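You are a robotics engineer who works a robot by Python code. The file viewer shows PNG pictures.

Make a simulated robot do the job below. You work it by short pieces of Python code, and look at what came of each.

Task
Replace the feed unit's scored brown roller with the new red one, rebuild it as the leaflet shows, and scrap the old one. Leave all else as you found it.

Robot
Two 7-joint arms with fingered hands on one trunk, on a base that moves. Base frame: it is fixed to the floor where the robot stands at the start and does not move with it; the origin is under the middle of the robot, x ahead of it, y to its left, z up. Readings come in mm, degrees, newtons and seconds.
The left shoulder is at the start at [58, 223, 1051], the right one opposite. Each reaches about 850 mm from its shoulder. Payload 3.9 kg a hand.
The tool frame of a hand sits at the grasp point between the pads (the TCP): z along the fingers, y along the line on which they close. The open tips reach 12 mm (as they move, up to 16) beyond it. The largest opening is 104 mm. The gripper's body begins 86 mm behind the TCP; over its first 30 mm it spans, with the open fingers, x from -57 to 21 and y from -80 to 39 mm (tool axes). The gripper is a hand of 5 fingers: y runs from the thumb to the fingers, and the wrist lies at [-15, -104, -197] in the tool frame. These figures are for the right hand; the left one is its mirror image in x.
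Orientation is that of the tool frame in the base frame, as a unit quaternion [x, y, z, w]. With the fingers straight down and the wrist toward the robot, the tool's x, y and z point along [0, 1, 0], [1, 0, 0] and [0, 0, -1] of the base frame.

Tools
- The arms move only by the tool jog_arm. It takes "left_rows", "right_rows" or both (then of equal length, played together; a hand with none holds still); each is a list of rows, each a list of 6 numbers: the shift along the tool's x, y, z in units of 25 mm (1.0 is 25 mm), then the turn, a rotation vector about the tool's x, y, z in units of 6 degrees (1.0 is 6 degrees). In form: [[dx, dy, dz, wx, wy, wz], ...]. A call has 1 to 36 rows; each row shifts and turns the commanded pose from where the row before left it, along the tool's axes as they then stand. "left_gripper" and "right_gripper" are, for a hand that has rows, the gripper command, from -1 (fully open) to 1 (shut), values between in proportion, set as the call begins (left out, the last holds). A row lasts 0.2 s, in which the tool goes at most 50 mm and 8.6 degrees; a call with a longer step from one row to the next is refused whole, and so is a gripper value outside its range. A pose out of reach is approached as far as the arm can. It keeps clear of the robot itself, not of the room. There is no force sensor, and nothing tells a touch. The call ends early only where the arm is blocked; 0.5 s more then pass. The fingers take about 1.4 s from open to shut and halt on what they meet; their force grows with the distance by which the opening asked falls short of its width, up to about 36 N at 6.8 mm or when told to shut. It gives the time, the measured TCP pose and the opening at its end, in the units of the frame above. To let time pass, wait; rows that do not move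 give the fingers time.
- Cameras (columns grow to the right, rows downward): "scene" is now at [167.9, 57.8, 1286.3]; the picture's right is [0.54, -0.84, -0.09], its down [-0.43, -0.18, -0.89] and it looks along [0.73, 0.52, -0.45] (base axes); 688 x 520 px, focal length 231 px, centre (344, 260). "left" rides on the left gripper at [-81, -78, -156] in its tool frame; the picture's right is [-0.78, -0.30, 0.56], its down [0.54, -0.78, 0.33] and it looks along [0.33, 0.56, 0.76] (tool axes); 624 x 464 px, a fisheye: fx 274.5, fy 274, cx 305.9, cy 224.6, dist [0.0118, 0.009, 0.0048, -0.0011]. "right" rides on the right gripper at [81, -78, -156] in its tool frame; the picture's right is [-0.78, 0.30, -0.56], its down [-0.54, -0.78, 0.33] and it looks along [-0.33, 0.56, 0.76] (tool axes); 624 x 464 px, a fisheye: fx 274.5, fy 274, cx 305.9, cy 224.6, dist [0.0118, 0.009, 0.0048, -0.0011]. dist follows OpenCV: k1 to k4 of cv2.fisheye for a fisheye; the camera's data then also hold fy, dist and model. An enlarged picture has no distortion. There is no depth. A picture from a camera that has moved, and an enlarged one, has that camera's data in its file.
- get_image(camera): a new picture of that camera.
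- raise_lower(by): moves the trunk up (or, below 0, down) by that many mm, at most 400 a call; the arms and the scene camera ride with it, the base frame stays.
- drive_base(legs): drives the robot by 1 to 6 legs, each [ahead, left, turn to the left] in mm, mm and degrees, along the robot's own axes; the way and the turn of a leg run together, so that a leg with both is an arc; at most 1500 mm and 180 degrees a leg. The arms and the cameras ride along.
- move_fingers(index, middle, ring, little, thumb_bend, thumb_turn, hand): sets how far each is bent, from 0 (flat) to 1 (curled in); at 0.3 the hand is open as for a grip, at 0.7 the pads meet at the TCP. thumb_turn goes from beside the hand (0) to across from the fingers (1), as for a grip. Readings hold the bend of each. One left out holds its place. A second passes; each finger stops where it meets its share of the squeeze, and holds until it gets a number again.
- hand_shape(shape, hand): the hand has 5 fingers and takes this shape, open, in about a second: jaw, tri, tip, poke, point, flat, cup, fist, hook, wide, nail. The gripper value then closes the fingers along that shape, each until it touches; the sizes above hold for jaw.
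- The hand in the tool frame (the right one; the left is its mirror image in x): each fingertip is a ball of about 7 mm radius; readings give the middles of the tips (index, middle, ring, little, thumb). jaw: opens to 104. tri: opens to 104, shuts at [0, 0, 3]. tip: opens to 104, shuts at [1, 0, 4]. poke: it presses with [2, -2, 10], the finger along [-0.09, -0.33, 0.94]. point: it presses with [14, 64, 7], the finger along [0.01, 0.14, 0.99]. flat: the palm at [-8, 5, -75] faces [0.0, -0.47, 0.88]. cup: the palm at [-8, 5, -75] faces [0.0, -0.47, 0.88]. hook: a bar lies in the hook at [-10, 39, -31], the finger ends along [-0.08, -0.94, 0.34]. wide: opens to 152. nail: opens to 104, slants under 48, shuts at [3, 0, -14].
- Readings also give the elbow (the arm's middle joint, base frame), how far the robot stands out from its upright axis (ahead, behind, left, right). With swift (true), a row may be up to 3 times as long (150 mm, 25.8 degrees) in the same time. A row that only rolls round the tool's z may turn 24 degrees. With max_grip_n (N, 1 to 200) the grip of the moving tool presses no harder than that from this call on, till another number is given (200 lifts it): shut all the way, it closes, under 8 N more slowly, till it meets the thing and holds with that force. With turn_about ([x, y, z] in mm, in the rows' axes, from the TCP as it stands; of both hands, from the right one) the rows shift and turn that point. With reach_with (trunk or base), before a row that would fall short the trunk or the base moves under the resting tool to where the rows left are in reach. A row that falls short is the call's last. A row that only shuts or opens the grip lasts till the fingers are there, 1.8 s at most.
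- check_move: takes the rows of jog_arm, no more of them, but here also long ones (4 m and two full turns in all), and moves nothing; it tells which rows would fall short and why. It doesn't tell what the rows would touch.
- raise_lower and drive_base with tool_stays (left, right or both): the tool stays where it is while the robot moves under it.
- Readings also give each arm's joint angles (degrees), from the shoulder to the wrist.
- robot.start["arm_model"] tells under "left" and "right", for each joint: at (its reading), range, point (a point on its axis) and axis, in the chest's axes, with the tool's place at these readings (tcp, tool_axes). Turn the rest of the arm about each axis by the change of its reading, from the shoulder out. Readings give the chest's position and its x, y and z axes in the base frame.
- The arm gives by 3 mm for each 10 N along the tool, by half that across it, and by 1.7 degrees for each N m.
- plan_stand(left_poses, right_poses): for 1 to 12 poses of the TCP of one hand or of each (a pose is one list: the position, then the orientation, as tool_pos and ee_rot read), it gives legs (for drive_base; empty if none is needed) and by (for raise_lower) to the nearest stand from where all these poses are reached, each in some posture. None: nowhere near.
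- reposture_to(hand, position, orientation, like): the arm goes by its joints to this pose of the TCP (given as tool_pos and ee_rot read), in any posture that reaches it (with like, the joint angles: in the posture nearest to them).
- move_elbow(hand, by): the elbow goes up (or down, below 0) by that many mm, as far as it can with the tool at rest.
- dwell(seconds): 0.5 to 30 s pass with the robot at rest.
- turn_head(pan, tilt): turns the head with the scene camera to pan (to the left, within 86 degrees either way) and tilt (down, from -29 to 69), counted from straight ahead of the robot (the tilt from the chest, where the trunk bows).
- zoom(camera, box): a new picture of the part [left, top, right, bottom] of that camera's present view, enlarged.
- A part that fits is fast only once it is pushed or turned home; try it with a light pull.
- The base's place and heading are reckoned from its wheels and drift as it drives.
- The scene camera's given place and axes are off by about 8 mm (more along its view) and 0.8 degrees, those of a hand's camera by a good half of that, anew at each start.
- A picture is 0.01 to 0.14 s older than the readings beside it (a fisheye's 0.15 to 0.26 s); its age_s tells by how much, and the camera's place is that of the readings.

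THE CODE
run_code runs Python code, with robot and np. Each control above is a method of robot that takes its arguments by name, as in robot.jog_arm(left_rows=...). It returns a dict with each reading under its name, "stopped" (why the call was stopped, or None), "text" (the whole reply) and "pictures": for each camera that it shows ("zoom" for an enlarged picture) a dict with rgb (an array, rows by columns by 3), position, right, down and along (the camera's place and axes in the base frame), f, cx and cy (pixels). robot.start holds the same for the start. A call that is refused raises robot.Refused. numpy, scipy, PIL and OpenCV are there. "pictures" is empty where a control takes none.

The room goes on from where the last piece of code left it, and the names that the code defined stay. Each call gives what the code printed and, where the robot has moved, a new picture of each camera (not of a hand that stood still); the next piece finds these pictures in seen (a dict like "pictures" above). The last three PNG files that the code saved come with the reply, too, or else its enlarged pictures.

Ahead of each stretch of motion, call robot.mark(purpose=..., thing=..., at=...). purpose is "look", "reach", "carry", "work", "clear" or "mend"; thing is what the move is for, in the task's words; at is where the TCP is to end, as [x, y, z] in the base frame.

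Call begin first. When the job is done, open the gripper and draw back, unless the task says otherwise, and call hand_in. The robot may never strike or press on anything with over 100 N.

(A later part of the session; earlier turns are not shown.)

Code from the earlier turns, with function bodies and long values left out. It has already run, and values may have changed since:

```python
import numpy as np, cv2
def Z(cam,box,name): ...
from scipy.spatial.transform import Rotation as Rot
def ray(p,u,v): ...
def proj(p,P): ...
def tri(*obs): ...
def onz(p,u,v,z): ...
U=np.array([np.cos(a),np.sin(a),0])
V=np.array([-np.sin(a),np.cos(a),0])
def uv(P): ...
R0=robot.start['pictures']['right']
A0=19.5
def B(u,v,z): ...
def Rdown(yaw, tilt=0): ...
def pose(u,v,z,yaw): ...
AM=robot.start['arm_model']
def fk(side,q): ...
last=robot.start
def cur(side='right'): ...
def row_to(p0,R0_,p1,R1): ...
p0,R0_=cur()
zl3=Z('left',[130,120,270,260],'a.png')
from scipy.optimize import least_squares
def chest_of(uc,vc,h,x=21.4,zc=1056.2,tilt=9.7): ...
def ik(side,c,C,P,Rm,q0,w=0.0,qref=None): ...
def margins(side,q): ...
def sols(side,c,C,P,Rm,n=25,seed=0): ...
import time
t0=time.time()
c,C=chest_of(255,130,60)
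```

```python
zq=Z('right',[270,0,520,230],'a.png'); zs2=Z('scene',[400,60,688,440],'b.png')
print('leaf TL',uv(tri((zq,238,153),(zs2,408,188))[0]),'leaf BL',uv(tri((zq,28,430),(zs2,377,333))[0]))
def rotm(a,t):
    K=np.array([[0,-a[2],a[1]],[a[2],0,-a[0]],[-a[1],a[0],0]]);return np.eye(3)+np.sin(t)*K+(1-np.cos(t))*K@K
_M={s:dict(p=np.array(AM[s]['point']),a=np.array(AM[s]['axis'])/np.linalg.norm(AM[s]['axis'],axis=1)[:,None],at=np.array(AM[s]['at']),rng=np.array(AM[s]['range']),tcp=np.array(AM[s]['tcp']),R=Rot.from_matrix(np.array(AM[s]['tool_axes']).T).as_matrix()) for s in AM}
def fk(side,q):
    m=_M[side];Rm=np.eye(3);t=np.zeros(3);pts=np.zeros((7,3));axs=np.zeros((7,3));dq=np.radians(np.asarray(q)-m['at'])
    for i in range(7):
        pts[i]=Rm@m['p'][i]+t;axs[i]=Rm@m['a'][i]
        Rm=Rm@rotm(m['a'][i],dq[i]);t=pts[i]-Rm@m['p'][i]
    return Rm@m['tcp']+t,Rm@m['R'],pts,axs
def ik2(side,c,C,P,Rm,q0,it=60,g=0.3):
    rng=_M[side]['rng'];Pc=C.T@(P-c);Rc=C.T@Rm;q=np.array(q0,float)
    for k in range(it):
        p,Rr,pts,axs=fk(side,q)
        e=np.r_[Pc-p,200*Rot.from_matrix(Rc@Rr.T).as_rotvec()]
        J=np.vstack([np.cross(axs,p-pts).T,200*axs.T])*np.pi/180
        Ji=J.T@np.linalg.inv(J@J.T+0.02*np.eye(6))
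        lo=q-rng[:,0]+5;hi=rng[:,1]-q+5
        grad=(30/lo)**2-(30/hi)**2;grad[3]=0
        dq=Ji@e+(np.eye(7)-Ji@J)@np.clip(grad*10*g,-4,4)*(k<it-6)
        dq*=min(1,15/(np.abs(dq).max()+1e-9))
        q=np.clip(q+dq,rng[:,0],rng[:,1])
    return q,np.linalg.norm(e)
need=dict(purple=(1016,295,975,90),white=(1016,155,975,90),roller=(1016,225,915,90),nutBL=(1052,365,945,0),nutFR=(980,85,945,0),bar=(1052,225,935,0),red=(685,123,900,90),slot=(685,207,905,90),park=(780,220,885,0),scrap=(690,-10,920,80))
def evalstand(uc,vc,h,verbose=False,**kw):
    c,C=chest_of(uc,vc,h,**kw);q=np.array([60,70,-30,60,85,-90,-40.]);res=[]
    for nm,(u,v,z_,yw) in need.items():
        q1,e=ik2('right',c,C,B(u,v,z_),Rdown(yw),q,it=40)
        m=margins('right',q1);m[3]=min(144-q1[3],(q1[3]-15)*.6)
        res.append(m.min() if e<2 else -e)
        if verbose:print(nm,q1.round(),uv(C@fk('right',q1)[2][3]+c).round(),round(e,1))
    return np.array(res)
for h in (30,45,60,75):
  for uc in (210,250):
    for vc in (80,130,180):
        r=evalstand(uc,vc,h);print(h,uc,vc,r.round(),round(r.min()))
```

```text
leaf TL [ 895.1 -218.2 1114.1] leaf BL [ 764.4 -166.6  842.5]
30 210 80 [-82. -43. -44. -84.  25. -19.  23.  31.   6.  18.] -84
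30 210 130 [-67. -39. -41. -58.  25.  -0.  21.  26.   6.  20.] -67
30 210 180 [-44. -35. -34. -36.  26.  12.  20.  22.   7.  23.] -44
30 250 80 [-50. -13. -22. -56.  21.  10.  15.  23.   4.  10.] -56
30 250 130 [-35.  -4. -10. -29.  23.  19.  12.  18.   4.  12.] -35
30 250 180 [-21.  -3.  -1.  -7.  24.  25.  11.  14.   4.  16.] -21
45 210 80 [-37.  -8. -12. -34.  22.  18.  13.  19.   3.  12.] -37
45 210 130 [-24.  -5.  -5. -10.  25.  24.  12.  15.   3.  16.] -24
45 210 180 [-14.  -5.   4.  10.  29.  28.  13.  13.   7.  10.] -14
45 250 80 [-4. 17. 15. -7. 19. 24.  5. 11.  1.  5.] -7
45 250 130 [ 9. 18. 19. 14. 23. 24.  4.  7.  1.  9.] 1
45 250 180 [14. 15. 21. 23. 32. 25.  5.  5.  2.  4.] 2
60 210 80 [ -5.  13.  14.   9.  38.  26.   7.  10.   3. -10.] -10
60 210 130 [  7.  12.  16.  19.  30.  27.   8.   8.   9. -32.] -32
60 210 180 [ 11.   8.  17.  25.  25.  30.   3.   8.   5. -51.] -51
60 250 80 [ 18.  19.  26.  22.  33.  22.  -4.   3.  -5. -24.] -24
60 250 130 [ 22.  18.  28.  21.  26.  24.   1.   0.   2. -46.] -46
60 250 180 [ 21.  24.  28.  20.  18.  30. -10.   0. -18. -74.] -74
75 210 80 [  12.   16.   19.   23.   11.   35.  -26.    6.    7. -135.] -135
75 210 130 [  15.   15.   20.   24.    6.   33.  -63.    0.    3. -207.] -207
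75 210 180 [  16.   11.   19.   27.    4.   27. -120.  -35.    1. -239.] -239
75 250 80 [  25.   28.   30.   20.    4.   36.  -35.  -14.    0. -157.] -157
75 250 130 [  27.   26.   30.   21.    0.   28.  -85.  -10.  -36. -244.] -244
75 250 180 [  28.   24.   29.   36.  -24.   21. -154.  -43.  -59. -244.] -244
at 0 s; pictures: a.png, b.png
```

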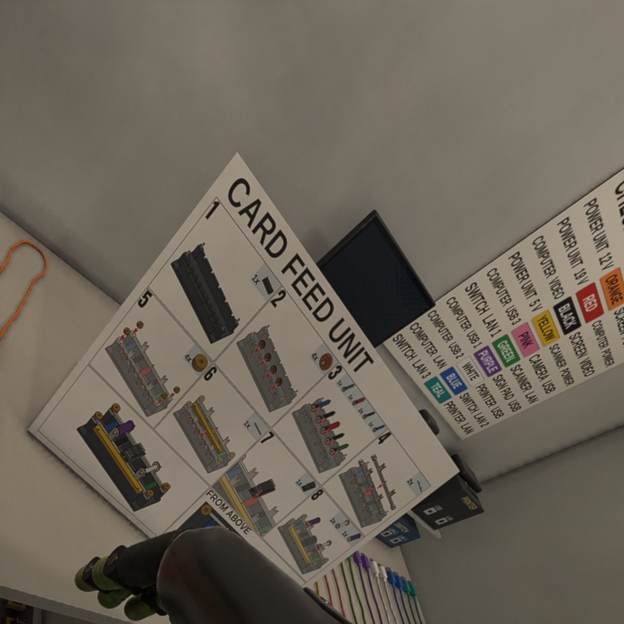

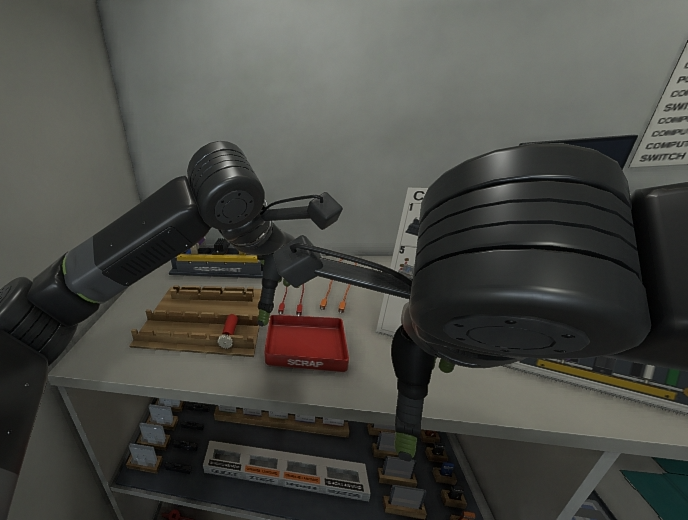

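```python
print('right wall',[uv(onz(R0,x,y,0)) for x,y in [(385,340),(385,450)]])
need=dict(purple=(1016,295,1000,90),white=(1016,155,1000,90),roller=(1016,225,915,90),nutBL=(1052,365,975,20),nutFR=(980,85,945,20),bar=(1052,225,975,0),red=(685,123,900,90),slot=(685,252,905,90),park=(790,380,885,90),guard=(920,225,880,0),scrap=(710,0,960,90))
for h in (42,47,52):
  for uc in (235,250):
    for vc in (130,160):
        r=evalstand(uc,vc,h);print(h,uc,vc,r.round(),round(r.min()))
evalstand(245,150,48,True)
```

```text
right wall [array([  375.3, -1401.7,     0. ]), array([ -370. , -1414.3,     0. ])]
42 235 130 [-15.   7.  10.   3.  32.  24.   8.  16.  38.  17.  20.] -15
42 235 160 [-9.  8. 12. 12. 34. 24.  8. 13. 38. 18. 23.] -9
42 250 130 [-5. 14. 16. 11. 32. 22.  5. 13. 38. 15. 17.] -5
42 250 160 [ 4. 13. 18. 17. 35. 22.  5. 10. 38. 17. 20.] 4
47 235 130 [-5. 13. 16. 13. 38. 22.  6. 12. 38. 17. 19.] -5
47 235 160 [ 4. 11. 17. 18. 47. 22.  7. 10. 39. 19. 15.] 4
47 250 130 [ 9. 14. 21. 18. 40. 21.  3. 10. 38. 15. 17.] 3
47 250 160 [12. 13. 22. 22. 46. 21.  4.  7. 39. 17. 13.] 4
52 235 130 [ 8. 12. 20. 19. 41. 21.  5.  9. 39. 18. 10.] 5
52 235 160 [12. 10. 21. 23. 36. 21.  5.  7. 39. 21.  7.] 5
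52 250 130 [15. 13. 24. 23. 38. 19.  2.  6. 39. 17.  8.] 2
52 250 160 [17. 12. 25. 27. 33. 20.  3.  4. 36. 20.  5.] 3
purple [103.  44. -45.  32.  81. -95. -54.] [ 776.   77. 1079.] 0.0
white [  98.   62.  -43.   44.   89. -102.  -57.] [ 772.  -25. 1060.] 0.0
roller [ 84.  59. -42.  50.  91. -90. -54.] [ 774.   -8. 1017.] 0.0
nutBL [ 96.  38. -48.  49.  41. -84.  27.] [ 772.  114. 1045.] 0.0
nutFR [ 43. 101. -26.  98.  80. -65.  34.] [ 681. -184. 1105.] 0.0
bar [ 91.  58. -51.  70.  44. -94.  46.] [ 776.    2. 1034.] 0.0
red [ 74. 122. -62. 140. 120. -50. -29.] [ 569. -253. 1127.] 0.0
slot [ 41.  83. -16. 136.  92. -69.   8.] [ 719. -143. 1020.] 0.0
park [ 70.  56. -44. 103.  80. -76.  -4.] [765.  -2. 967.] 0.0
guard [ 68.  70. -46. 108.  47. -98.  74.] [752. -75. 996.] 0.0
scrap [ 95. 134. -66. 125. 132. -80. -48.] [ 494. -281. 1074.] 0.0
at 0 s; pictures: none, as the robot has not moved
```

```python
C0=np.array(robot.start['chest axes']).T;c0=np.array(robot.start['chest position'])
def body(side,q,c,C):
    p,Rr,pts,axs=fk(side,q);s=1 if side=='right' else -1
    L=[]
    for t in np.linspace(0.3,1,4):L.append((pts[1]+(pts[3]-pts[1])*t,60))
    for t in np.linspace(0.25,1,4):L.append((pts[3]+(pts[5]-pts[3])*t,55))
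    for off,r in [((0,60,0),15),((-43,58,-15),15),((0,-60,0),15),((-17,-20,-100),60),((81,-78,-156),35),((-15,-70,-150),50)]:
        L.append((p+Rr@(np.array(off)*[s,1,1]),r))
    return np.array([C@x+c for x,r in L]),np.array([r for x,r in L])
def roomclear(P,r):
    u=P@U;v=P@V;z=P[:,2]
    bench=np.hypot(np.maximum(535-u,0),np.maximum(z-900,0))-r
    return bench.min(),(485-v-r).min()
def pathinfo(side,qa,qb,c=c0,C=C0,n=25):
    out=[];pa=C@fk(side,qa)[0]+c;pb=C@fk(side,qb)[0]+c;d=(pb-pa)/np.linalg.norm(pb-pa)
    for t in np.linspace(0,1,n):
        q=np.array(qa)*(1-t)+np.array(qb)*t;P,r=body(side,q,c,C);p=C@fk(side,q)[0]+c
        out.append((*roomclear(P,r),np.linalg.norm(np.cross(p-pa,d)),p[2]-min(pa[2],pb[2])))
    o=np.array(out);return o[:,0].min(),o[:,1].min(),o[:,2].max(),o[:,3].min()
qL0=np.array(robot.start['left_joint angles']);qR0=np.array(robot.start['right_joint angles'])
cS,CS=chest_of(243,150,49)
rs=np.random.RandomState(1);best=[]
for i in range(1500):
    q=np.array([rs.uniform(-60,-10),rs.uniform(3,30),rs.uniform(-50,10),rs.uniform(50,138),rs.uniform(20,110),rs.uniform(-100,-10),rs.uniform(0,90)])
    P,r=body('left',q,cS,CS);w=roomclear(P,r)[1]
    P0,r=body('left',q,c0,C0)
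    if w<35 or (P0[:,1]-r).min()<170 or (P0[:,2]-r).min()<400: continue
    inf=pathinfo('left',qL0,q,n=13);best.append((min(inf[0],inf[1]),inf,w,q))
best.sort(key=lambda t:-t[0])
for b in best[:8]:print(np.array(b[1]),round(b[2]),b[3].round(),C0@fk('left',b[3])[0]+c0)
qR1,e=ik2('right',cS,CS,B(770,0,1060),Rdown(60),[70,80,-45,100,85,-85,-10]);print(qR1,e,uv(CS@fk('right',qR1)[2][3]+cS),C0@fk('right',qR1)[0]+c0)
print(pathinfo('right',qR0,qR1))
```

```text
[-60.   -5.3 317.8 -70.5] 74 [-35.  20.  -0.  64.  22. -94.  44.] [-270.6  330.7  476.9]
[ -60.   -31.6  376.6 -109.7] 131 [-59.  17.  -1.  51.  81. -38.  40.] [-407.9  251.6  466.7]
[-60.   17.5 336.5 -79.7] 128 [-57.  18.   1.  82.  27. -62.  54.] [-315.5  287.3  466.6]
[-60.   34.8 262.4 -47.3] 53 [-43.  24.  -2.  87.  38. -94.  18.] [-205.3  281.1  512.8]
[ -60.    20.1  379.6 -153.8] 125 [-46.  16. -13.  62.  23. -90.  43.] [-410.   255.9  556.2]
[ -60.   -31.   353.9 -117.3] 113 [-59.  30. -13.  83.  22. -65.  41.] [-366.9  335.6  518.4]
[-60.   -0.8 310.8 -70.5] 97 [-39.  18.   8.  58.  45. -91.  35.] [-275.9  267.   487.5]
[ -60.   -49.2  351.8 -112.6] 115 [-47.  22.   5.  61.  36. -88.  62.] [-356.   329.5  520.5]
[ 94.7 123.9 -45.5 114.  119.6 -88.6 -10.5] 2.711061063421997e-13 [ 551.4 -264.1 1078.2] [ 232.5 -494.6 1060.6]
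(np.float64(122.00836818009014), np.float64(457.50003553888223), np.float64(383.6305717824685), np.float64(-0.4120209240643362))
at 0 s; pictures: none, as the robot has not moved
```

```python
PR,rR=body('right',qR0,c0,C0)
def armgap(qa,qb,n=9):
    m=1e9
    for t in np.linspace(0,1,n):
        P,r=body('left',np.array(qa)*(1-t)+np.array(qb)*t,c0,C0)
        m=min(m,(np.linalg.norm(P[:,None]-PR[None],axis=2)-r[:,None]-rR[None]).min())
        tr=np.hypot(P[4:,0]-20,P[4:,1])-r[4:]-170;m=min(m,tr.min())
    return m
print(armgap(qL0,qL0))
best=[]
qH=np.array([-40,16,-3,88,45,-90,35.])
P,r=body('left',qH,cS,CS);print(roomclear(P,r),(body('left',qH,c0,C0)[0]).round())
for i in range(1200):
    q=np.array([rs.uniform(10,90),rs.uniform(15,70),rs.uniform(-60,0),rs.uniform(115,140),rs.uniform(30,90),rs.uniform(-110,-80),rs.uniform(10,70)])
    a_=pathinfo('left',qL0,q,n=8)
    if min(a_[:2])<5 or a_[2]>180: continue
    b_=pathinfo('left',q,qH,n=9)
    if b_[2]>190 or b_[3]<-45: continue
    g=min(armgap(qL0,q),armgap(q,qH))
    best.append((min(a_[0],a_[1],b_[0],b_[1],g),a_,b_,g,q))
best.sort(key=lambda t:-t[0])
for b in best[:8]:print(round(b[0]),np.array(b[1]),np.array(b[2]),round(b[3]),b[4].round(),C0@fk('left',b[4])[0]+c0)
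```

```text
49.951705525414155
(np.float64(396.37464900369457), np.float64(79.1983319580612)) [[ -10.  250.  984.]
 [ -63.  271.  933.]
 [-116.  292.  882.]
 [-169.  313.  831.]
 [-126.  311.  768.]
 [ -84.  309.  705.]
 [ -41.  307.  642.]
 [   1.  306.  579.]
 [-167.  177.  433.]
 [-183.  218.  442.]
 [-144.  167.  550.]
 [ -88.  249.  506.]
 [  27.  209.  539.]
 [ -41.  277.  550.]]
-7 [16.3 74.  35.3  0. ] [ 52.3  72.2 159.8  -5.2] -7 [ 38.  42. -10. 140.  82. -95.  13.] [339.1 141.3 883.5]
-8 [ 6.4 75.3 20.6  0. ] [  7.1  73.5 170.8 -10.4] -8 [  56.   46.  -23.  132.   74. -100.   36.] [400.8 168.2 905.5]
-9 [19.2 47.1 23.4  0. ] [  0.3  47.1 189.8 -12.1] -9 [ 55.  52. -22. 129.  88. -88.  48.] [387.9 147.2 932.3]
-12 [14.4 11.2 15.2  0. ] [ 33.6  11.2 180.5  -4.9] -12 [  74.   64.  -43.  139.   88. -106.   67.] [323.4 228.3 899.3]
-13 [16.3 92.6 25.4  0. ] [  4.1  74.1 178.3 -15.4] -13 [ 46.  37. -19. 127.  74. -80.  18.] [427.5  91.3 907.8]
-14 [31.5 76.2 14.4  0. ] [-14.1  74.1 189.3 -16.3] -13 [ 68.  49. -39. 135.  61. -88.  31.] [439.4 142.4 928.4]
-15 [24.5 73.9 13.9  0. ] [-15.   73.9 189.2 -18.9] -12 [ 67.  49. -39. 131.  61. -84.  31.] [459.6 140.8 924.2]
-15 [ 6.4 44.  15.6  0. ] [-15.   44.  177.3 -12.1] -1 [  60.   54.  -25.  134.   65. -103.   43.] [422.5 226.5 920. ]
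at 0 s; pictures: none, as the robot has not moved
```

```python
best=[]
for i in range(900):
    q=np.array([rs.uniform(30,75),rs.uniform(30,65),rs.uniform(-40,0),rs.uniform(128,141),rs.uniform(55,100),rs.uniform(-108,-85),rs.uniform(10,70)])
    qh=np.array([rs.uniform(-50,-25),rs.uniform(10,25),rs.uniform(-15,15),rs.uniform(55,100),rs.uniform(30,100),rs.uniform(-75,-20),rs.uniform(0,70)])
    P,r=body('left',qh,cS,CS);w=roomclear(P,r)[1]
    P0,r=body('left',qh,c0,C0)
    if w<40 or (P0[:,1]-r).min()<190 or (P0[:,2]-r).min()<370: continue
    a_=pathinfo('left',qL0,q,n=8)
    if min(a_[:2])<10 or a_[2]>180: continue
    b_=pathinfo('left',q,qh,n=9)
    if b_[2]>195 or b_[3]<-45: continue
    g=min(armgap(qL0,q),armgap(q,qh))
    best.append((min(a_[0],a_[1],b_[0],b_[1],g),a_,b_,g,q,qh,w))
best.sort(key=lambda t:-t[0])
for b in best[:8]:print(round(b[0]),np.array(b[1]),np.array(b[2]),round(b[3]),b[4].round(),C0@fk('left',b[4])[0]+c0,b[5].round(),C0@fk('left',b[5])[0]+c0,round(b[6]))
```

```text
-11 [18.2 29.8 23.2  0. ] [-11.   29.8 155.5   0. ] 11 [  48.   54.   -7.  129.   84. -103.   22.] [389.1 247.3 925.8] [-49.  17.  12.  95.  55. -69.  43.] [-76.2 246.3 464.4] 42
-17 [17.7 92.6 22.3  0. ] [ 25.2  56.4 161.7   0. ] -17 [  64.   34.  -36.  133.   71. -105.   33.] [379.2  99.  896.9] [-43.  18.   8.  83.  62. -72.  11.] [-109.4  224.6  454.5] 49
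at 0 s; pictures: none, as the robot has not moved
```

```python
from scipy.optimize import minimize
def score(x,verbose=False):
    q=x[:7];qh=x[7:]
    P,r=body('left',qh,cS,CS);w=roomclear(P,r)[1]
    P0,r=body('left',qh,c0,C0)
    a_=pathinfo('left',qL0,q,n=7);b_=pathinfo('left',q,qh,n=9)
    g=min(armgap(qL0,q,5),armgap(q,qh,7))
    terms=[a_[0]+10,a_[1]-10,b_[0],b_[1]-10,g+10,w-15,(P0[:,1]-r).min()-160,(P0[:,2]-r).min()-350,200-a_[2],210-b_[2],b_[3]+70,4*margins('left',q).min()+10,4*margins('left',qh).min()]
    if verbose:print(np.array(terms))
    return -min(terms)
x=np.r_[48,54,-7,134,84,-100,22,-49,17,12,95,55,-65,43.];f=score(x);t0=time.time()
while time.time()-t0<40:
    x2=x+rs.randn(14)*3*(rs.rand(14)<.4);f2=score(x2)
    if f2<f:x,f=x2,f2
score(x,True);print(x.round(),C0@fk('left',x[:7])[0]+c0,C0@fk('left',x[7:])[0]+c0)
qLm,qLh=x[:7],x[7:]
```

```text
[ 24.   31.8  43.9  31.8  24.   24.9  37.   33.5 170.5  65.7  70.   52.8  73.1]
[ 46.  52. -18. 133.  94. -94.  13. -48.  20.   6. 102.  41. -60.  49.] [326.5 165.9 881.6] [-32.6 249.9 449.1]
at 0 s; pictures: none, as the robot has not moved
```

```python
def chest():
    return np.array(last['chest position']),Rot.from_matrix(np.array(last['chest axes']).T).as_matrix()
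def upd(r,quiet=False):
    global last
    last=r
    if r['stopped']:print('STOPPED',r['stopped'])
    return r
def repost(side,q):
    c,C=chest();p,Rr,_,_=fk(side,q)
    return upd(robot.reposture_to(hand=side,position=list(C@p+c),orientation=list(Rot.from_matrix(C@Rr).as_quat()),like=list(map(float,q))))
robot.mark(purpose='clear',thing='left hand, out of the way of the wall and bench',at=list(C0@fk('left',qLh)[0]+c0))
r=repost('left',qLm);print(r['text'])
if not r['stopped'] and np.abs(np.array(r['left_joint angles'])-qLm).max()<12:
    r=repost('left',qLh);print(r['text'])
```

```text
t: 3.2
left_tool_pos: [326.0, 165.6, 880.7]
left_ee_rot: [0.945, 0.286, -0.157, 0.003]
left_finger_gap: 103.7
left_shape: jaw
left_bend: [0.3, 0.3, 0.3, 0.3, 0.3, 0.97]
left_fingertips: [[-5.8, 58.2, 2.9], [10.8, 59.2, 2.8], [28.6, 59.9, -0.2], [43.2, 56.6, -18.4], [0.2, -59.3, 2.5]]
left_joint angles: [46.8, 53.6, -20.5, 133.4, 95.0, -91.2, 12.8]
left_elbow: [192.4, 482.5, 904.3]
right_tool_pos: [435.9, 38.3, 1024.6]
right_ee_rot: [0.708, 0.706, -0.002, -0.001]
right_finger_gap: 103.5
right_shape: jaw
right_bend: [0.3, 0.3, 0.3, 0.3, 0.3, 0.97]
right_fingertips: [[5.9, 58.2, 3.3], [-11.3, 59.5, 3.9], [-27.7, 58.3, -0.5], [-43.9, 57.1, -18.8], [0.0, -58.7, 1.9]]
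right_joint angles: [126.9, 13.6, -84.9, 107.8, -98.0, 95.5, -86.6]
right_elbow: [343.8, -280.2, 1199.3]
trunk travel left (down, up): [-175.0, 216.0]
robot x, y, heading: [0.6, 5.9, 0.3]
stands out: [511.0, 424.0, 563.0, 334.0]
chest position: [19.1, 2.0, 1058.5]
chest axes: [[0.9859, -0.0002, -0.1672], [0.0, 1.0, -0.0014], [0.1672, 0.0013, 0.9859]]
head pan, tilt: [33.0, 18.8]
t: 7.6
left_tool_pos: [-34.2, 250.2, 451.8]
left_ee_rot: [0.202, 0.853, -0.462, -0.136]
left_finger_gap: 103.7
left_shape: jaw
left_bend: [0.3, 0.3, 0.3, 0.3, 0.3, 0.97]
left_fingertips: [[-5.8, 58.2, 2.9], [10.8, 59.2, 2.8], [28.6, 59.9, -0.2], [43.2, 56.6, -18.4], [0.2, -59.3, 2.5]]
left_joint angles: [-48.2, 20.3, 5.6, 102.4, 41.1, -59.8, 49.5]
left_elbow: [-189.7, 340.0, 871.2]
right_tool_pos: [432.7, 37.3, 1025.8]
right_ee_rot: [0.708, 0.706, -0.001, 0.0]
right_finger_gap: 103.5
right_shape: jaw
right_bend: [0.3, 0.3, 0.3, 0.3, 0.3, 0.97]
right_fingertips: [[5.9, 58.2, 3.3], [-11.3, 59.5, 3.9], [-27.7, 58.3, -0.5], [-43.9, 57.1, -18.8], [0.0, -58.7, 1.9]]
right_joint angles: [126.8, 13.5, -85.0, 107.7, -98.1, 95.4, -86.6]
right_elbow: [346.3, -277.6, 1200.8]
trunk travel left (down, up): [-175.0, 216.0]
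robot x, y, heading: [0.6, 5.9, 0.3]
stands out: [509.0, 425.0, 403.0, 333.0]
chest position: [16.7, 0.9, 1057.2]
chest axes: [[0.9863, -0.0002, -0.1647], [0.0, 1.0, -0.0011], [0.1647, 0.0011, 0.9863]]
head pan, tilt: [33.0, 18.8]
at 8 s; pictures: scene, left
```

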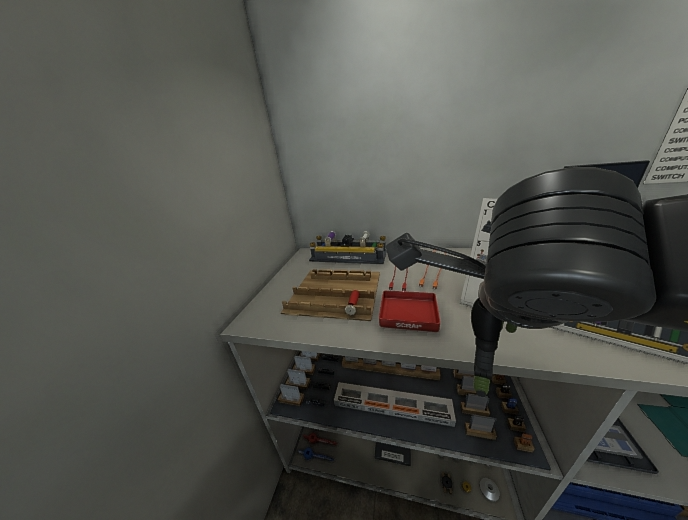

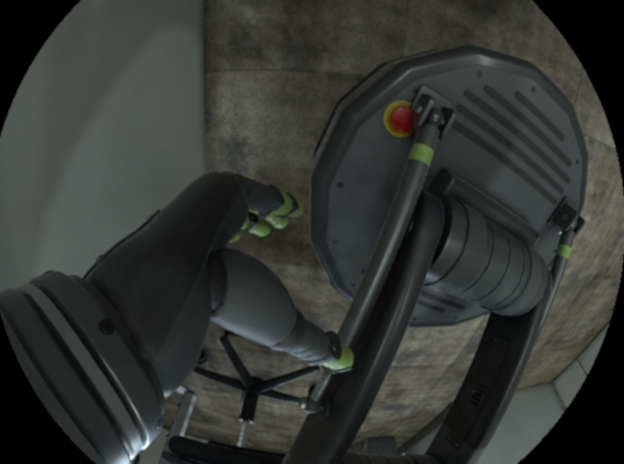

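```python
L=seen['left']
print('chair',uv(onz(L,252,385,90)),[uv(onz(L,x,y,50)) for x,y in [(318,366),(320,410),(222,333)]])
print('wall',[uv(onz(L,x,y,0)) for x,y in [(204,10),(205,100),(205,165)]])
for zz in (200,280): print('base',[tuple(onz(L,x,y,zz)[:2].round()) for x,y in [(311,200),(335,112),(385,65),(470,47),(540,70),(578,120),(587,190)]])
zA=Z('scene',[300,215,400,290],'a.png');Z('left',[120,300,420,464],'b.png');Z('scene',[270,250,400,330],'c.png')
```

```text
chair [-918.   446.9   90. ] [array([-755.1,  189. ,   50. ]), array([-1214.3,   135.9,    50. ]), array([-618.6,  539.5,   50. ])]
wall [array([335.8, 525.3,   0. ]), array([126.3, 521.6,   0. ]), array([-32.9, 531.1,   0. ])]
base [(np.float64(-97.0), np.float64(240.0)), (np.float64(45.0), np.float64(265.0)), (np.float64(138.0), np.float64(231.0)), (np.float64(230.0), np.float64(132.0)), (np.float64(278.0), np.float64(6.0)), (np.float64(266.0), np.float64(-123.0)), (np.float64(183.0), np.float64(-258.0))]
base [(np.float64(-60.0), np.float64(250.0)), (np.float64(53.0), np.float64(270.0)), (np.float64(127.0), np.float64(242.0)), (np.float64(201.0), np.float64(164.0)), (np.float64(239.0), np.float64(63.0)), (np.float64(230.0), np.float64(-40.0)), (np.float64(163.0), np.float64(-148.0))]
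at 8 s; pictures: a.png, b.png, c.png
```

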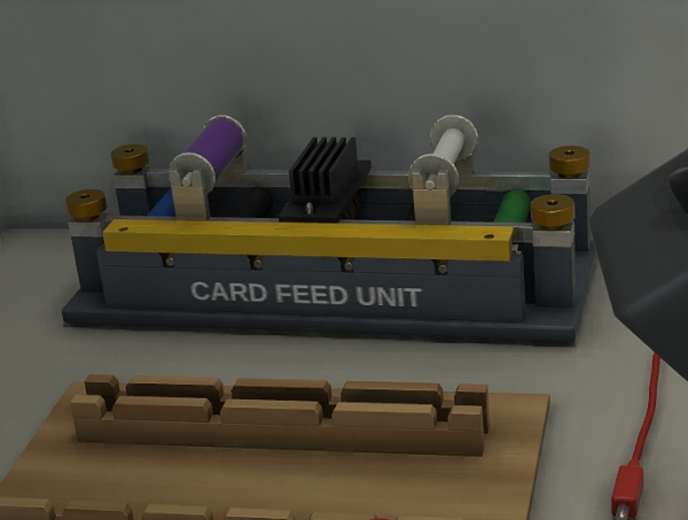

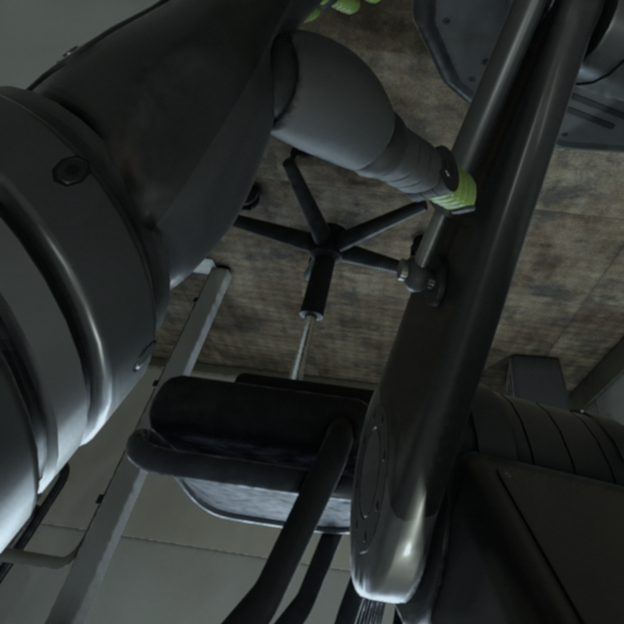

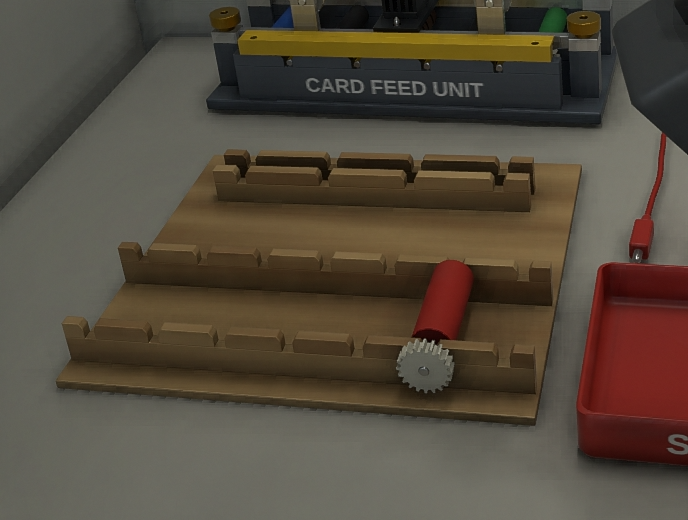

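```python
robot.mark(purpose='reach',thing='feed unit',at=list(B(770,0,1060)))
try:
    r=repost('right',qR1);print(r['text'])
except robot.Refused as e:
    print('refused',e)
```

```text
t: 14.6
left_tool_pos: [-34.6, 249.2, 451.9]
left_ee_rot: [0.202, 0.853, -0.461, -0.135]
left_finger_gap: 103.7
left_shape: jaw
left_bend: [0.3, 0.3, 0.3, 0.3, 0.3, 0.97]
left_fingertips: [[-5.8, 58.2, 2.9], [10.8, 59.2, 2.8], [28.6, 59.9, -0.2], [43.2, 56.6, -18.4], [0.2, -59.3, 2.5]]
left_joint angles: [-48.2, 20.4, 5.6, 102.7, 41.1, -60.1, 49.8]
left_elbow: [-191.9, 339.3, 869.4]
right_tool_pos: [228.3, -494.3, 1061.8]
right_ee_rot: [0.636, 0.772, 0.0, 0.0]
right_finger_gap: 103.7
right_shape: jaw
right_bend: [0.3, 0.3, 0.3, 0.3, 0.3, 0.97]
right_fingertips: [[5.9, 58.2, 3.3], [-11.3, 59.5, 3.9], [-27.7, 58.3, -0.5], [-43.9, 57.1, -18.8], [0.0, -58.7, 1.9]]
right_joint angles: [94.2, 124.1, -44.8, 113.8, 120.1, -88.8, -10.6]
right_elbow: [-110.4, -501.7, 1078.5]
trunk travel left (down, up): [-175.0, 216.0]
robot x, y, heading: [0.6, 5.9, 0.3]
stands out: [306.0, 426.0, 401.0, 584.0]
chest position: [15.8, -1.0, 1055.6]
chest axes: [[0.9862, 0.0001, -0.1653], [0.0, 1.0, 0.001], [0.1653, -0.001, 0.9862]]
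head pan, tilt: [33.0, 18.8]
at 15 s; pictures: scene, right
```

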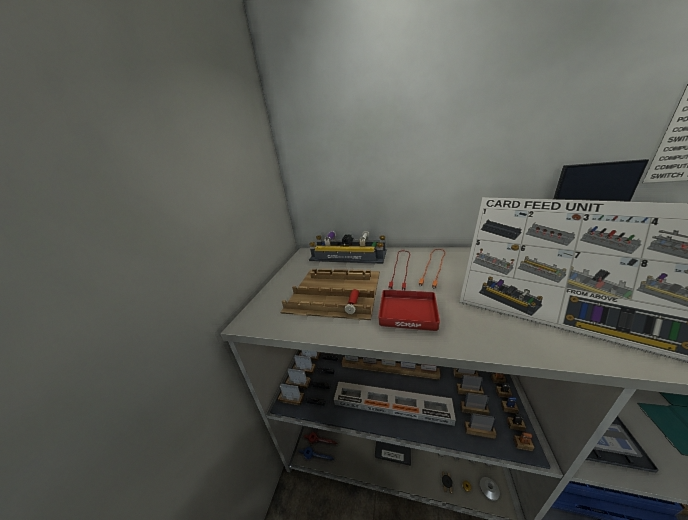

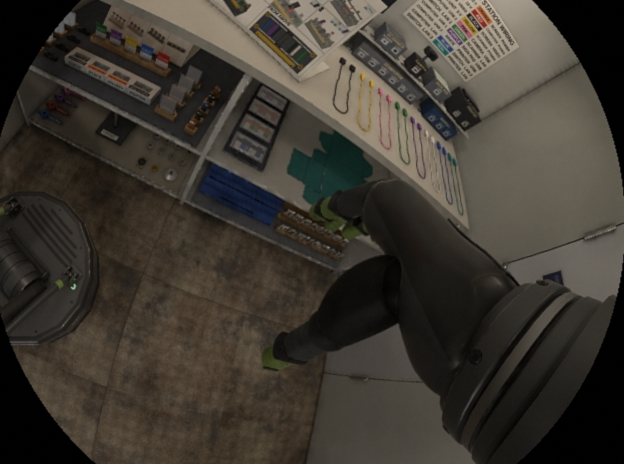

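```python
S1=seen['scene']
Z('scene',[560,280,688,360],'a.png');Z('scene',[470,205,590,320],'b.png');Z('scene',[570,205,688,300],'c.png')
print([uv(onz(S1,x,y,866)) for x,y in [(221,335),(420,360),(630,383),(461,302),(560,325),(298,248),(470,247)]])
```

```text
[array([531. , 455.6, 866. ]), array([529.2, -44.6, 866. ]), array([ 535.1, -396.5,  866. ]), array([ 741.3, -164.2,  866. ]), array([ 676.3, -361.9,  866. ]), array([1086.6,  475. ,  866. ]), array([1116.3, -269.4,  866. ])]
at 15 s; pictures: a.png, b.png, c.png
```

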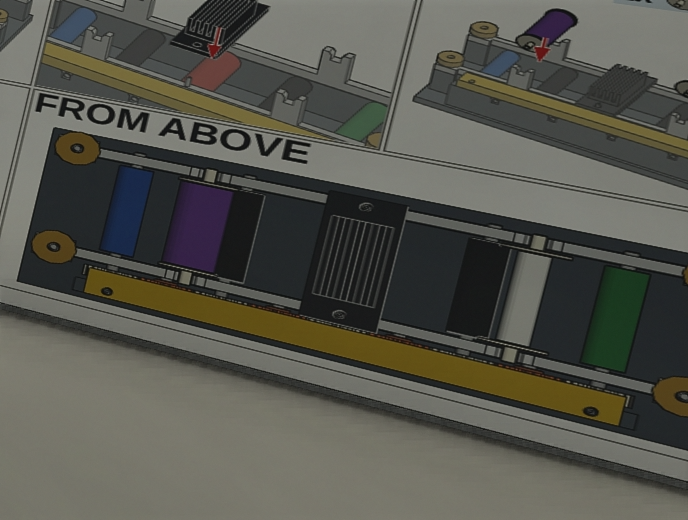

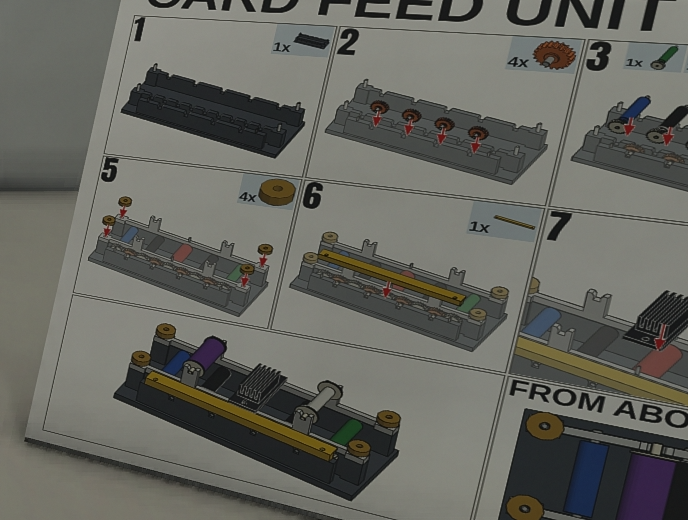

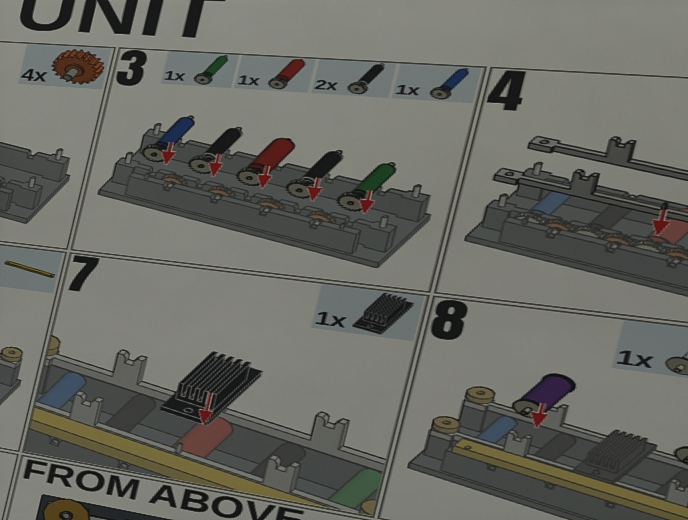

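```python
def leg_to(P,hd):
    x,y,h=last['robot x, y, heading'];th=np.radians(hd-h);h=np.radians(h)
    d=np.array([[np.cos(h),np.sin(h)],[-np.sin(h),np.cos(h)]])@(np.array(P[:2])-[x,y])
    if abs(th)>1e-4:
        Vm=np.array([[np.sin(th),-(1-np.cos(th))],[1-np.cos(th),np.sin(th)]])/th;d=np.linalg.solve(Vm,d)
    return [float(d[0]),float(d[1]),float(np.degrees(th))]
lg=leg_to(B(200,140,0),68.5);print(lg)
robot.mark(purpose='reach',thing='feed unit',at=list(B(770,0,1060)))
r=upd(robot.drive_base(legs=[lg]));print(r['stopped'],r['robot x, y, heading'])
r=upd(robot.turn_head(pan=-47,tilt=24));print(r['text'])
```

```text
[239.32600325799464, 84.22163900539212, 68.2]
None [141.5, 196.0, 70.0]
t: 20.0
left_tool_pos: [-101.6, 245.4, 451.1]
left_ee_rot: [-0.324, 0.815, -0.456, 0.154]
left_finger_gap: 103.7
left_shape: jaw
left_bend: [0.3, 0.3, 0.3, 0.3, 0.3, 0.97]
left_fingertips: [[-5.8, 58.2, 2.9], [10.8, 59.2, 2.8], [28.6, 59.9, -0.2], [43.2, 56.6, -18.4], [0.2, -59.3, 2.5]]
left_joint angles: [-48.2, 20.4, 5.6, 102.7, 41.1, -60.1, 49.8]
left_elbow: [-242.2, 128.9, 869.4]
right_tool_pos: [687.2, 236.7, 1062.9]
right_ee_rot: [0.079, 0.997, 0.001, -0.001]
right_finger_gap: 103.7
right_shape: jaw
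right_bend: [0.3, 0.3, 0.3, 0.3, 0.3, 0.97]
right_fingertips: [[5.9, 58.2, 3.3], [-11.3, 59.5, 3.9], [-27.7, 58.3, -0.5], [-43.9, 57.1, -18.8], [0.0, -58.7, 1.9]]
right_joint angles: [94.1, 124.0, -44.7, 113.8, 120.1, -88.8, -10.5]
right_elbow: [576.0, -83.8, 1080.3]
trunk travel left (down, up): [-174.0, 217.0]
robot x, y, heading: [141.5, 196.0, 70.0]
stands out: [306.0, 426.0, 401.0, 584.0]
chest position: [150.2, 207.2, 1056.3]
chest axes: [[0.3379, 0.9266, -0.1652], [-0.9394, 0.3428, 0.001], [0.0576, 0.1549, 0.9863]]
head pan, tilt: [-46.9, 24.0]
at 20 s; pictures: scene, right, left
```

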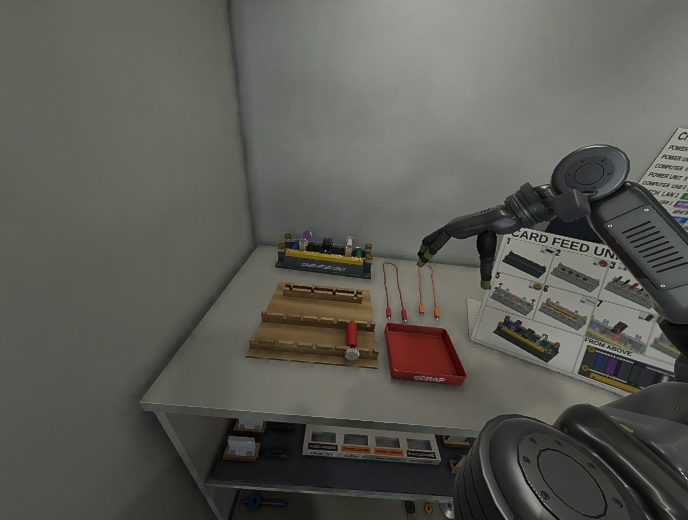

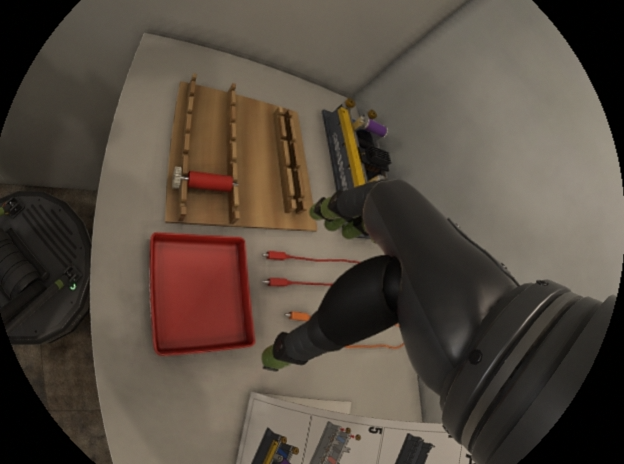

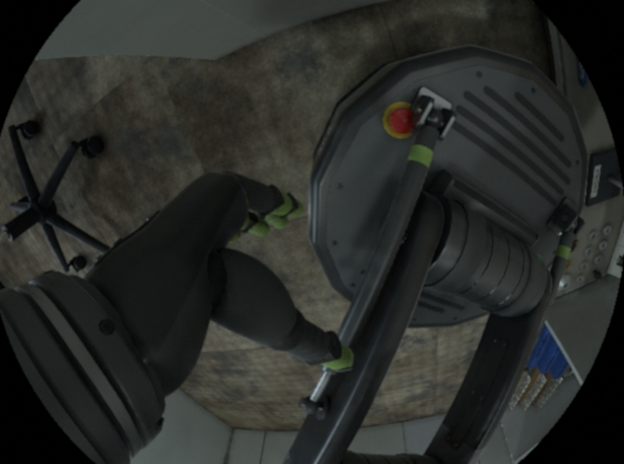

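```python
S2=seen['scene'];R2=seen['right'];L2=seen['left']
zs=Z('scene',[235,215,405,385],'a.png');zr=Z('right',[150,60,410,260],'b.png');zl=Z('left',[480,20,624,300],'c.png')
print('corner',uv(tri((S2,140,403),(R2,143,32))[0]),tri((S2,140,403),(R2,143,32))[1])
print([uv(onz(S2,x,y,866)) for x,y in [(140,403),(300,414),(460,425)]],[uv(onz(R2,x,y,866)) for x,y in [(143,32),(97,200),(90,320),(103,440)]])
print(uv(np.r_[last['robot x, y, heading'][:2],0]))
```

```text
corner [532.5 486.3 864.3] [3.1 3.1]
[array([529.1, 482.2, 866. ]), array([544.7, 232.2, 866. ]), array([561.6, -38. , 866. ])] [array([534.4, 488.1, 866. ]), array([554.4, 115.6, 866. ]), array([559.8, -32.7, 866. ]), array([ 562.3, -174.5,  866. ])]
[198.8 137.5   0. ]
at 20 s; pictures: a.png, b.png, c.png
```

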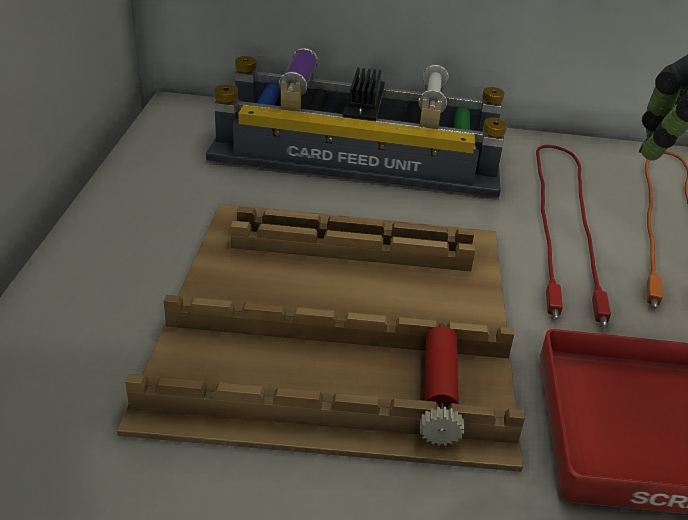

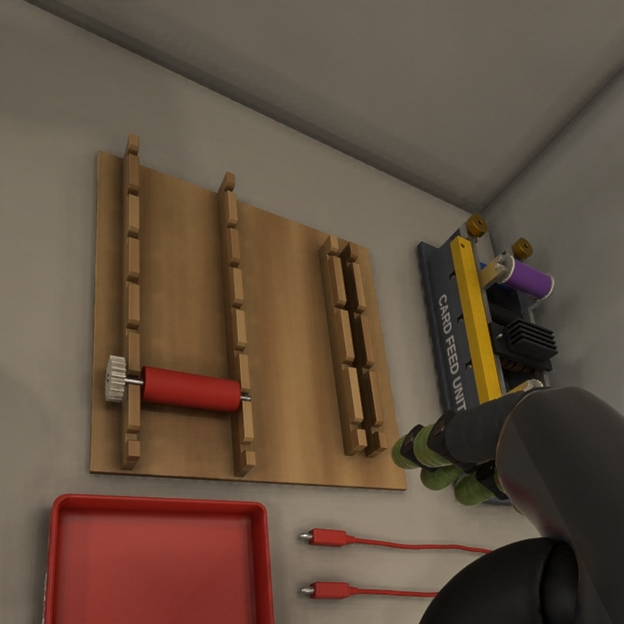

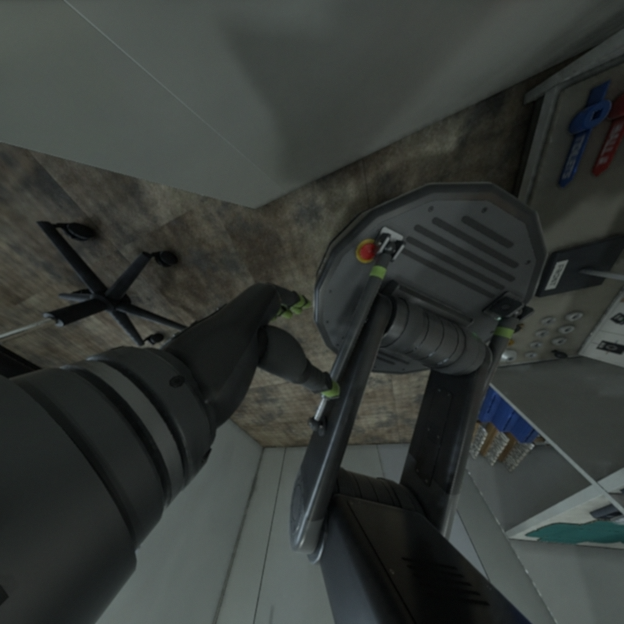

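```python
A0=22.3;a=np.radians(A0);U=np.array([np.cos(a),np.sin(a),0]);V=np.array([-np.sin(a),np.cos(a),0])
for n,(s_,r_) in dict(corner=(None,None),nutFL=((225,89),(478,221)),nutBL=((245,61),(525,245)),baseFL=((207,153),(421,242)),rackFL=((119,432),(99,151)),rackFR=((522,466),(90,470)),rackBR=((496,230),(406,488)),rackBL=((217,206),(367,247)),guardhole=((248,109),(463,245))).items():
    X,e=tri((S2,140,403),(R2,143,32)) if s_ is None else tri((zs,*s_),(zr,*r_));print(n,uv(X),e)
print(uv(np.r_[last['robot x, y, heading'][:2],0]))
print([uv(onz(zs,x,y,940)) for x,y in [(225,89),(245,61),(495,123),(493,92)]])
```

```text
corner [555.6 459.7 864.3] [3.1 3.1]
nutFL [1007.9  349.4  933. ] [1.5 1.5]
nutBL [1082.8  346.1  932.1] [2.3 2.3]
baseFL [980.  362.2 871. ] [1.8 1.8]
rackFL [654.5 330.1 864.3] [2.4 2.4]
rackFR [654.1  65.2 865.7] [0.3 0.3]
rackBR [900.9  63.7 869.5] [0.5 0.5]
rackBL [905.3 332.7 862.8] [3. 3.]
guardhole [990.9 321.9 920.9] [0.3 0.3]
[205.3 127.6   0. ]
[array([991.8, 345.1, 940. ]), array([1061.1,  340.9,  940. ]), array([985.9,  70.9, 940. ]), array([1056.5,   67.8,  940. ])]
at 20 s; pictures: none, as the robot has not moved
```

```python
need=dict(purple=(1043,280,990,90),white=(1043,140,990,90),roller=(1043,210,905,90),nutBL=(1081,346,965,20),nutFR=(1005,72,930,20),bar=(1081,210,965,0),red=(705,110,890,90),slot=(705,260,900,90),park=(810,380,880,90),guard=(940,210,875,0),scrap=(730,-10,950,90))
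for h in (47,50,53):
  for uc in (270,):
    for vc in (135,160):
        r=evalstand(uc,vc,h,x=14);print(h,uc,vc,r.round(),round(r.min()))
```

```text
47 270 135 [ 5. 14. 18. 18. 47. 23.  4. 11. 39. 17. 15.] 4
47 270 160 [ 9. 12. 19. 21. 45. 23.  5.  9. 39. 19. 12.] 5
50 270 135 [10. 13. 20. 21. 42. 22.  3.  9. 39. 18. 10.] 3
50 270 160 [13. 12. 21. 24. 37. 23.  4.  7. 39. 21.  7.] 4
53 270 135 [14. 13. 22. 23. 35. 22.  2.  7. 40. 20.  5.] 2
53 270 160 [16. 11. 23. 26. 32. 22.  3.  5. 36. 23.  3.] 3
at 20 s; pictures: none, as the robot has not moved
```

```python
lg=leg_to(B(268,150,0),71.5);print(lg)
r=upd(robot.drive_base(legs=[lg]));print(r['text'])
print(uv(np.r_[last['robot x, y, heading'][:2],0]))
```

```text
[58.32283649276102, -32.105766584386735, 1.5000000000000002]
t: 21.4
left_tool_pos: [-53.6, 283.6, 452.2]
left_ee_rot: [-0.337, 0.81, -0.453, 0.16]
left_finger_gap: 103.7
left_shape: jaw
left_bend: [0.3, 0.3, 0.3, 0.3, 0.3, 0.97]
left_fingertips: [[-5.8, 58.2, 2.9], [10.8, 59.2, 2.8], [28.6, 59.9, -0.2], [43.2, 56.6, -18.4], [0.2, -59.3, 2.5]]
left_joint angles: [-48.1, 20.4, 5.6, 102.8, 41.0, -60.1, 49.8]
left_elbow: [-190.4, 162.3, 871.2]
right_tool_pos: [735.5, 297.7, 1061.5]
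right_ee_rot: [0.064, 0.998, 0.0, -0.001]
right_finger_gap: 103.7
right_shape: jaw
right_bend: [0.3, 0.3, 0.3, 0.3, 0.3, 0.97]
right_fingertips: [[5.9, 58.2, 3.3], [-11.3, 59.5, 3.9], [-27.7, 58.3, -0.5], [-43.9, 57.1, -18.8], [0.0, -58.7, 1.9]]
right_joint angles: [94.0, 123.9, -44.8, 113.7, 120.0, -88.8, -10.5]
right_elbow: [634.9, -26.2, 1079.3]
trunk travel left (down, up): [-174.0, 217.0]
robot x, y, heading: [194.7, 236.0, 71.5]
stands out: [308.0, 426.0, 401.0, 585.0]
chest position: [199.8, 252.6, 1055.8]
chest axes: [[0.3108, 0.9358, -0.1663], [-0.9489, 0.3155, 0.0016], [0.054, 0.1573, 0.9861]]
head pan, tilt: [-46.9, 24.0]
[269.7 144.5   0. ]
at 21 s; pictures: scene, right, left
```

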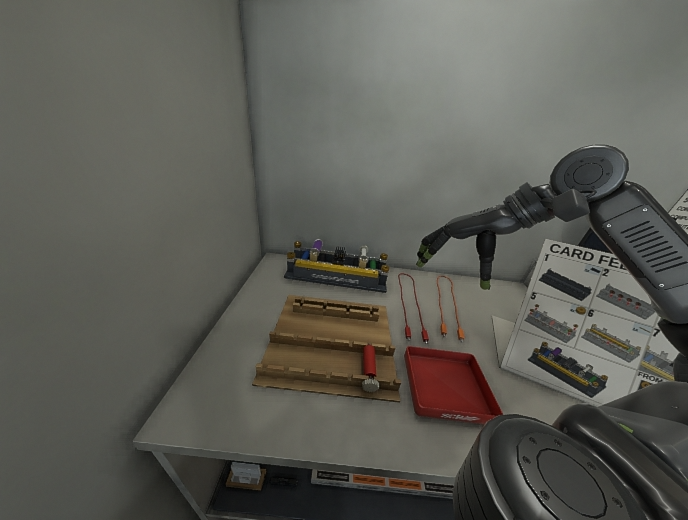

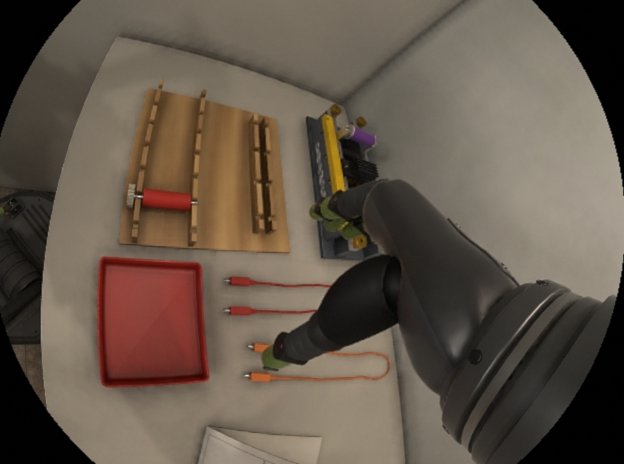

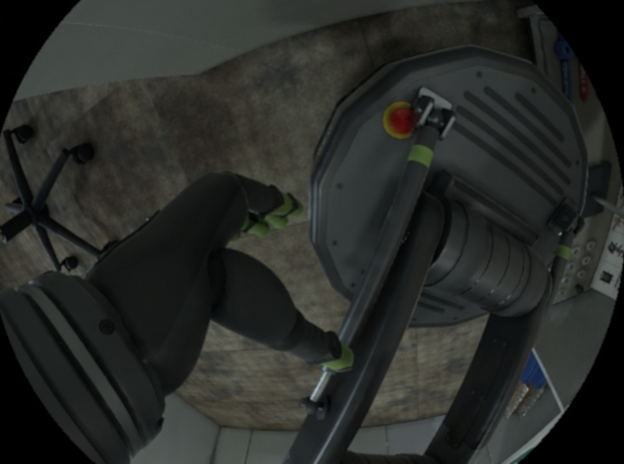

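```python
VIEWS={}
def ZZ(cam,box,name,key=None):
    z=Z(cam,box,name);z=dict(z);z['cam']=cam;z['tool']=cur();z['box']=box
    if key:VIEWS[key]=z
    return z
ZZ('scene',[278,220,394,308],'a.png','s0');ZZ('right',[295,95,400,200],'b.png','r0a');ZZ('right',[300,180,390,270],'c.png','r0b')
```

```text
at 21 s; pictures: a.png, b.png, c.png
```

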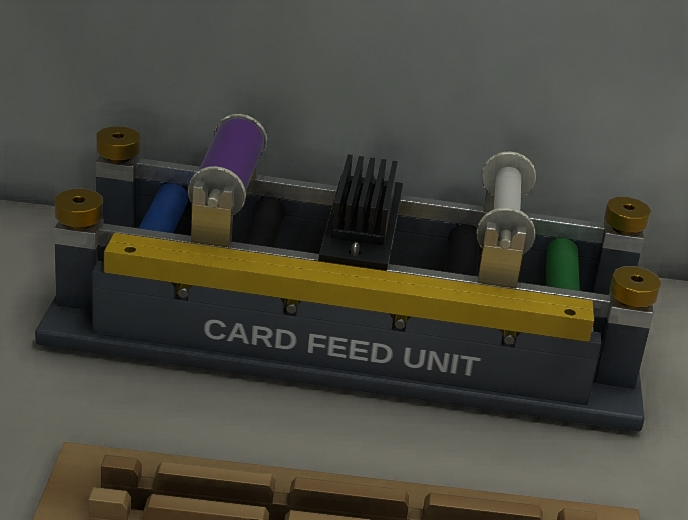

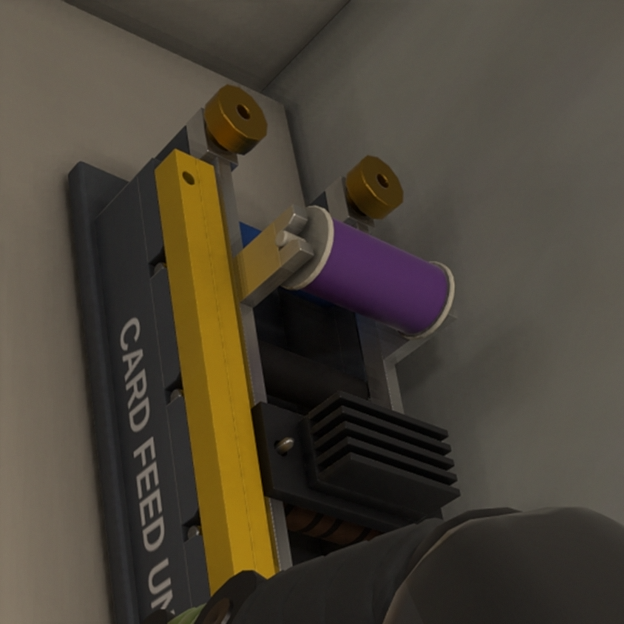

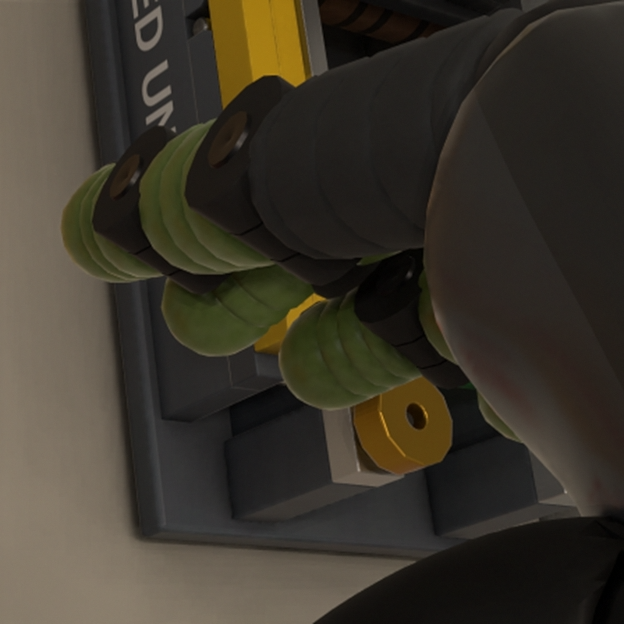

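```python
ZZ('scene',[245,285,415,414],'a.png','s0r');ZZ('right',[110,75,300,265],'b.png','r0r');ZZ('right',[118,155,208,245],'c.png','r0red')
```

```text
at 21 s; pictures: a.png, b.png, c.png
```

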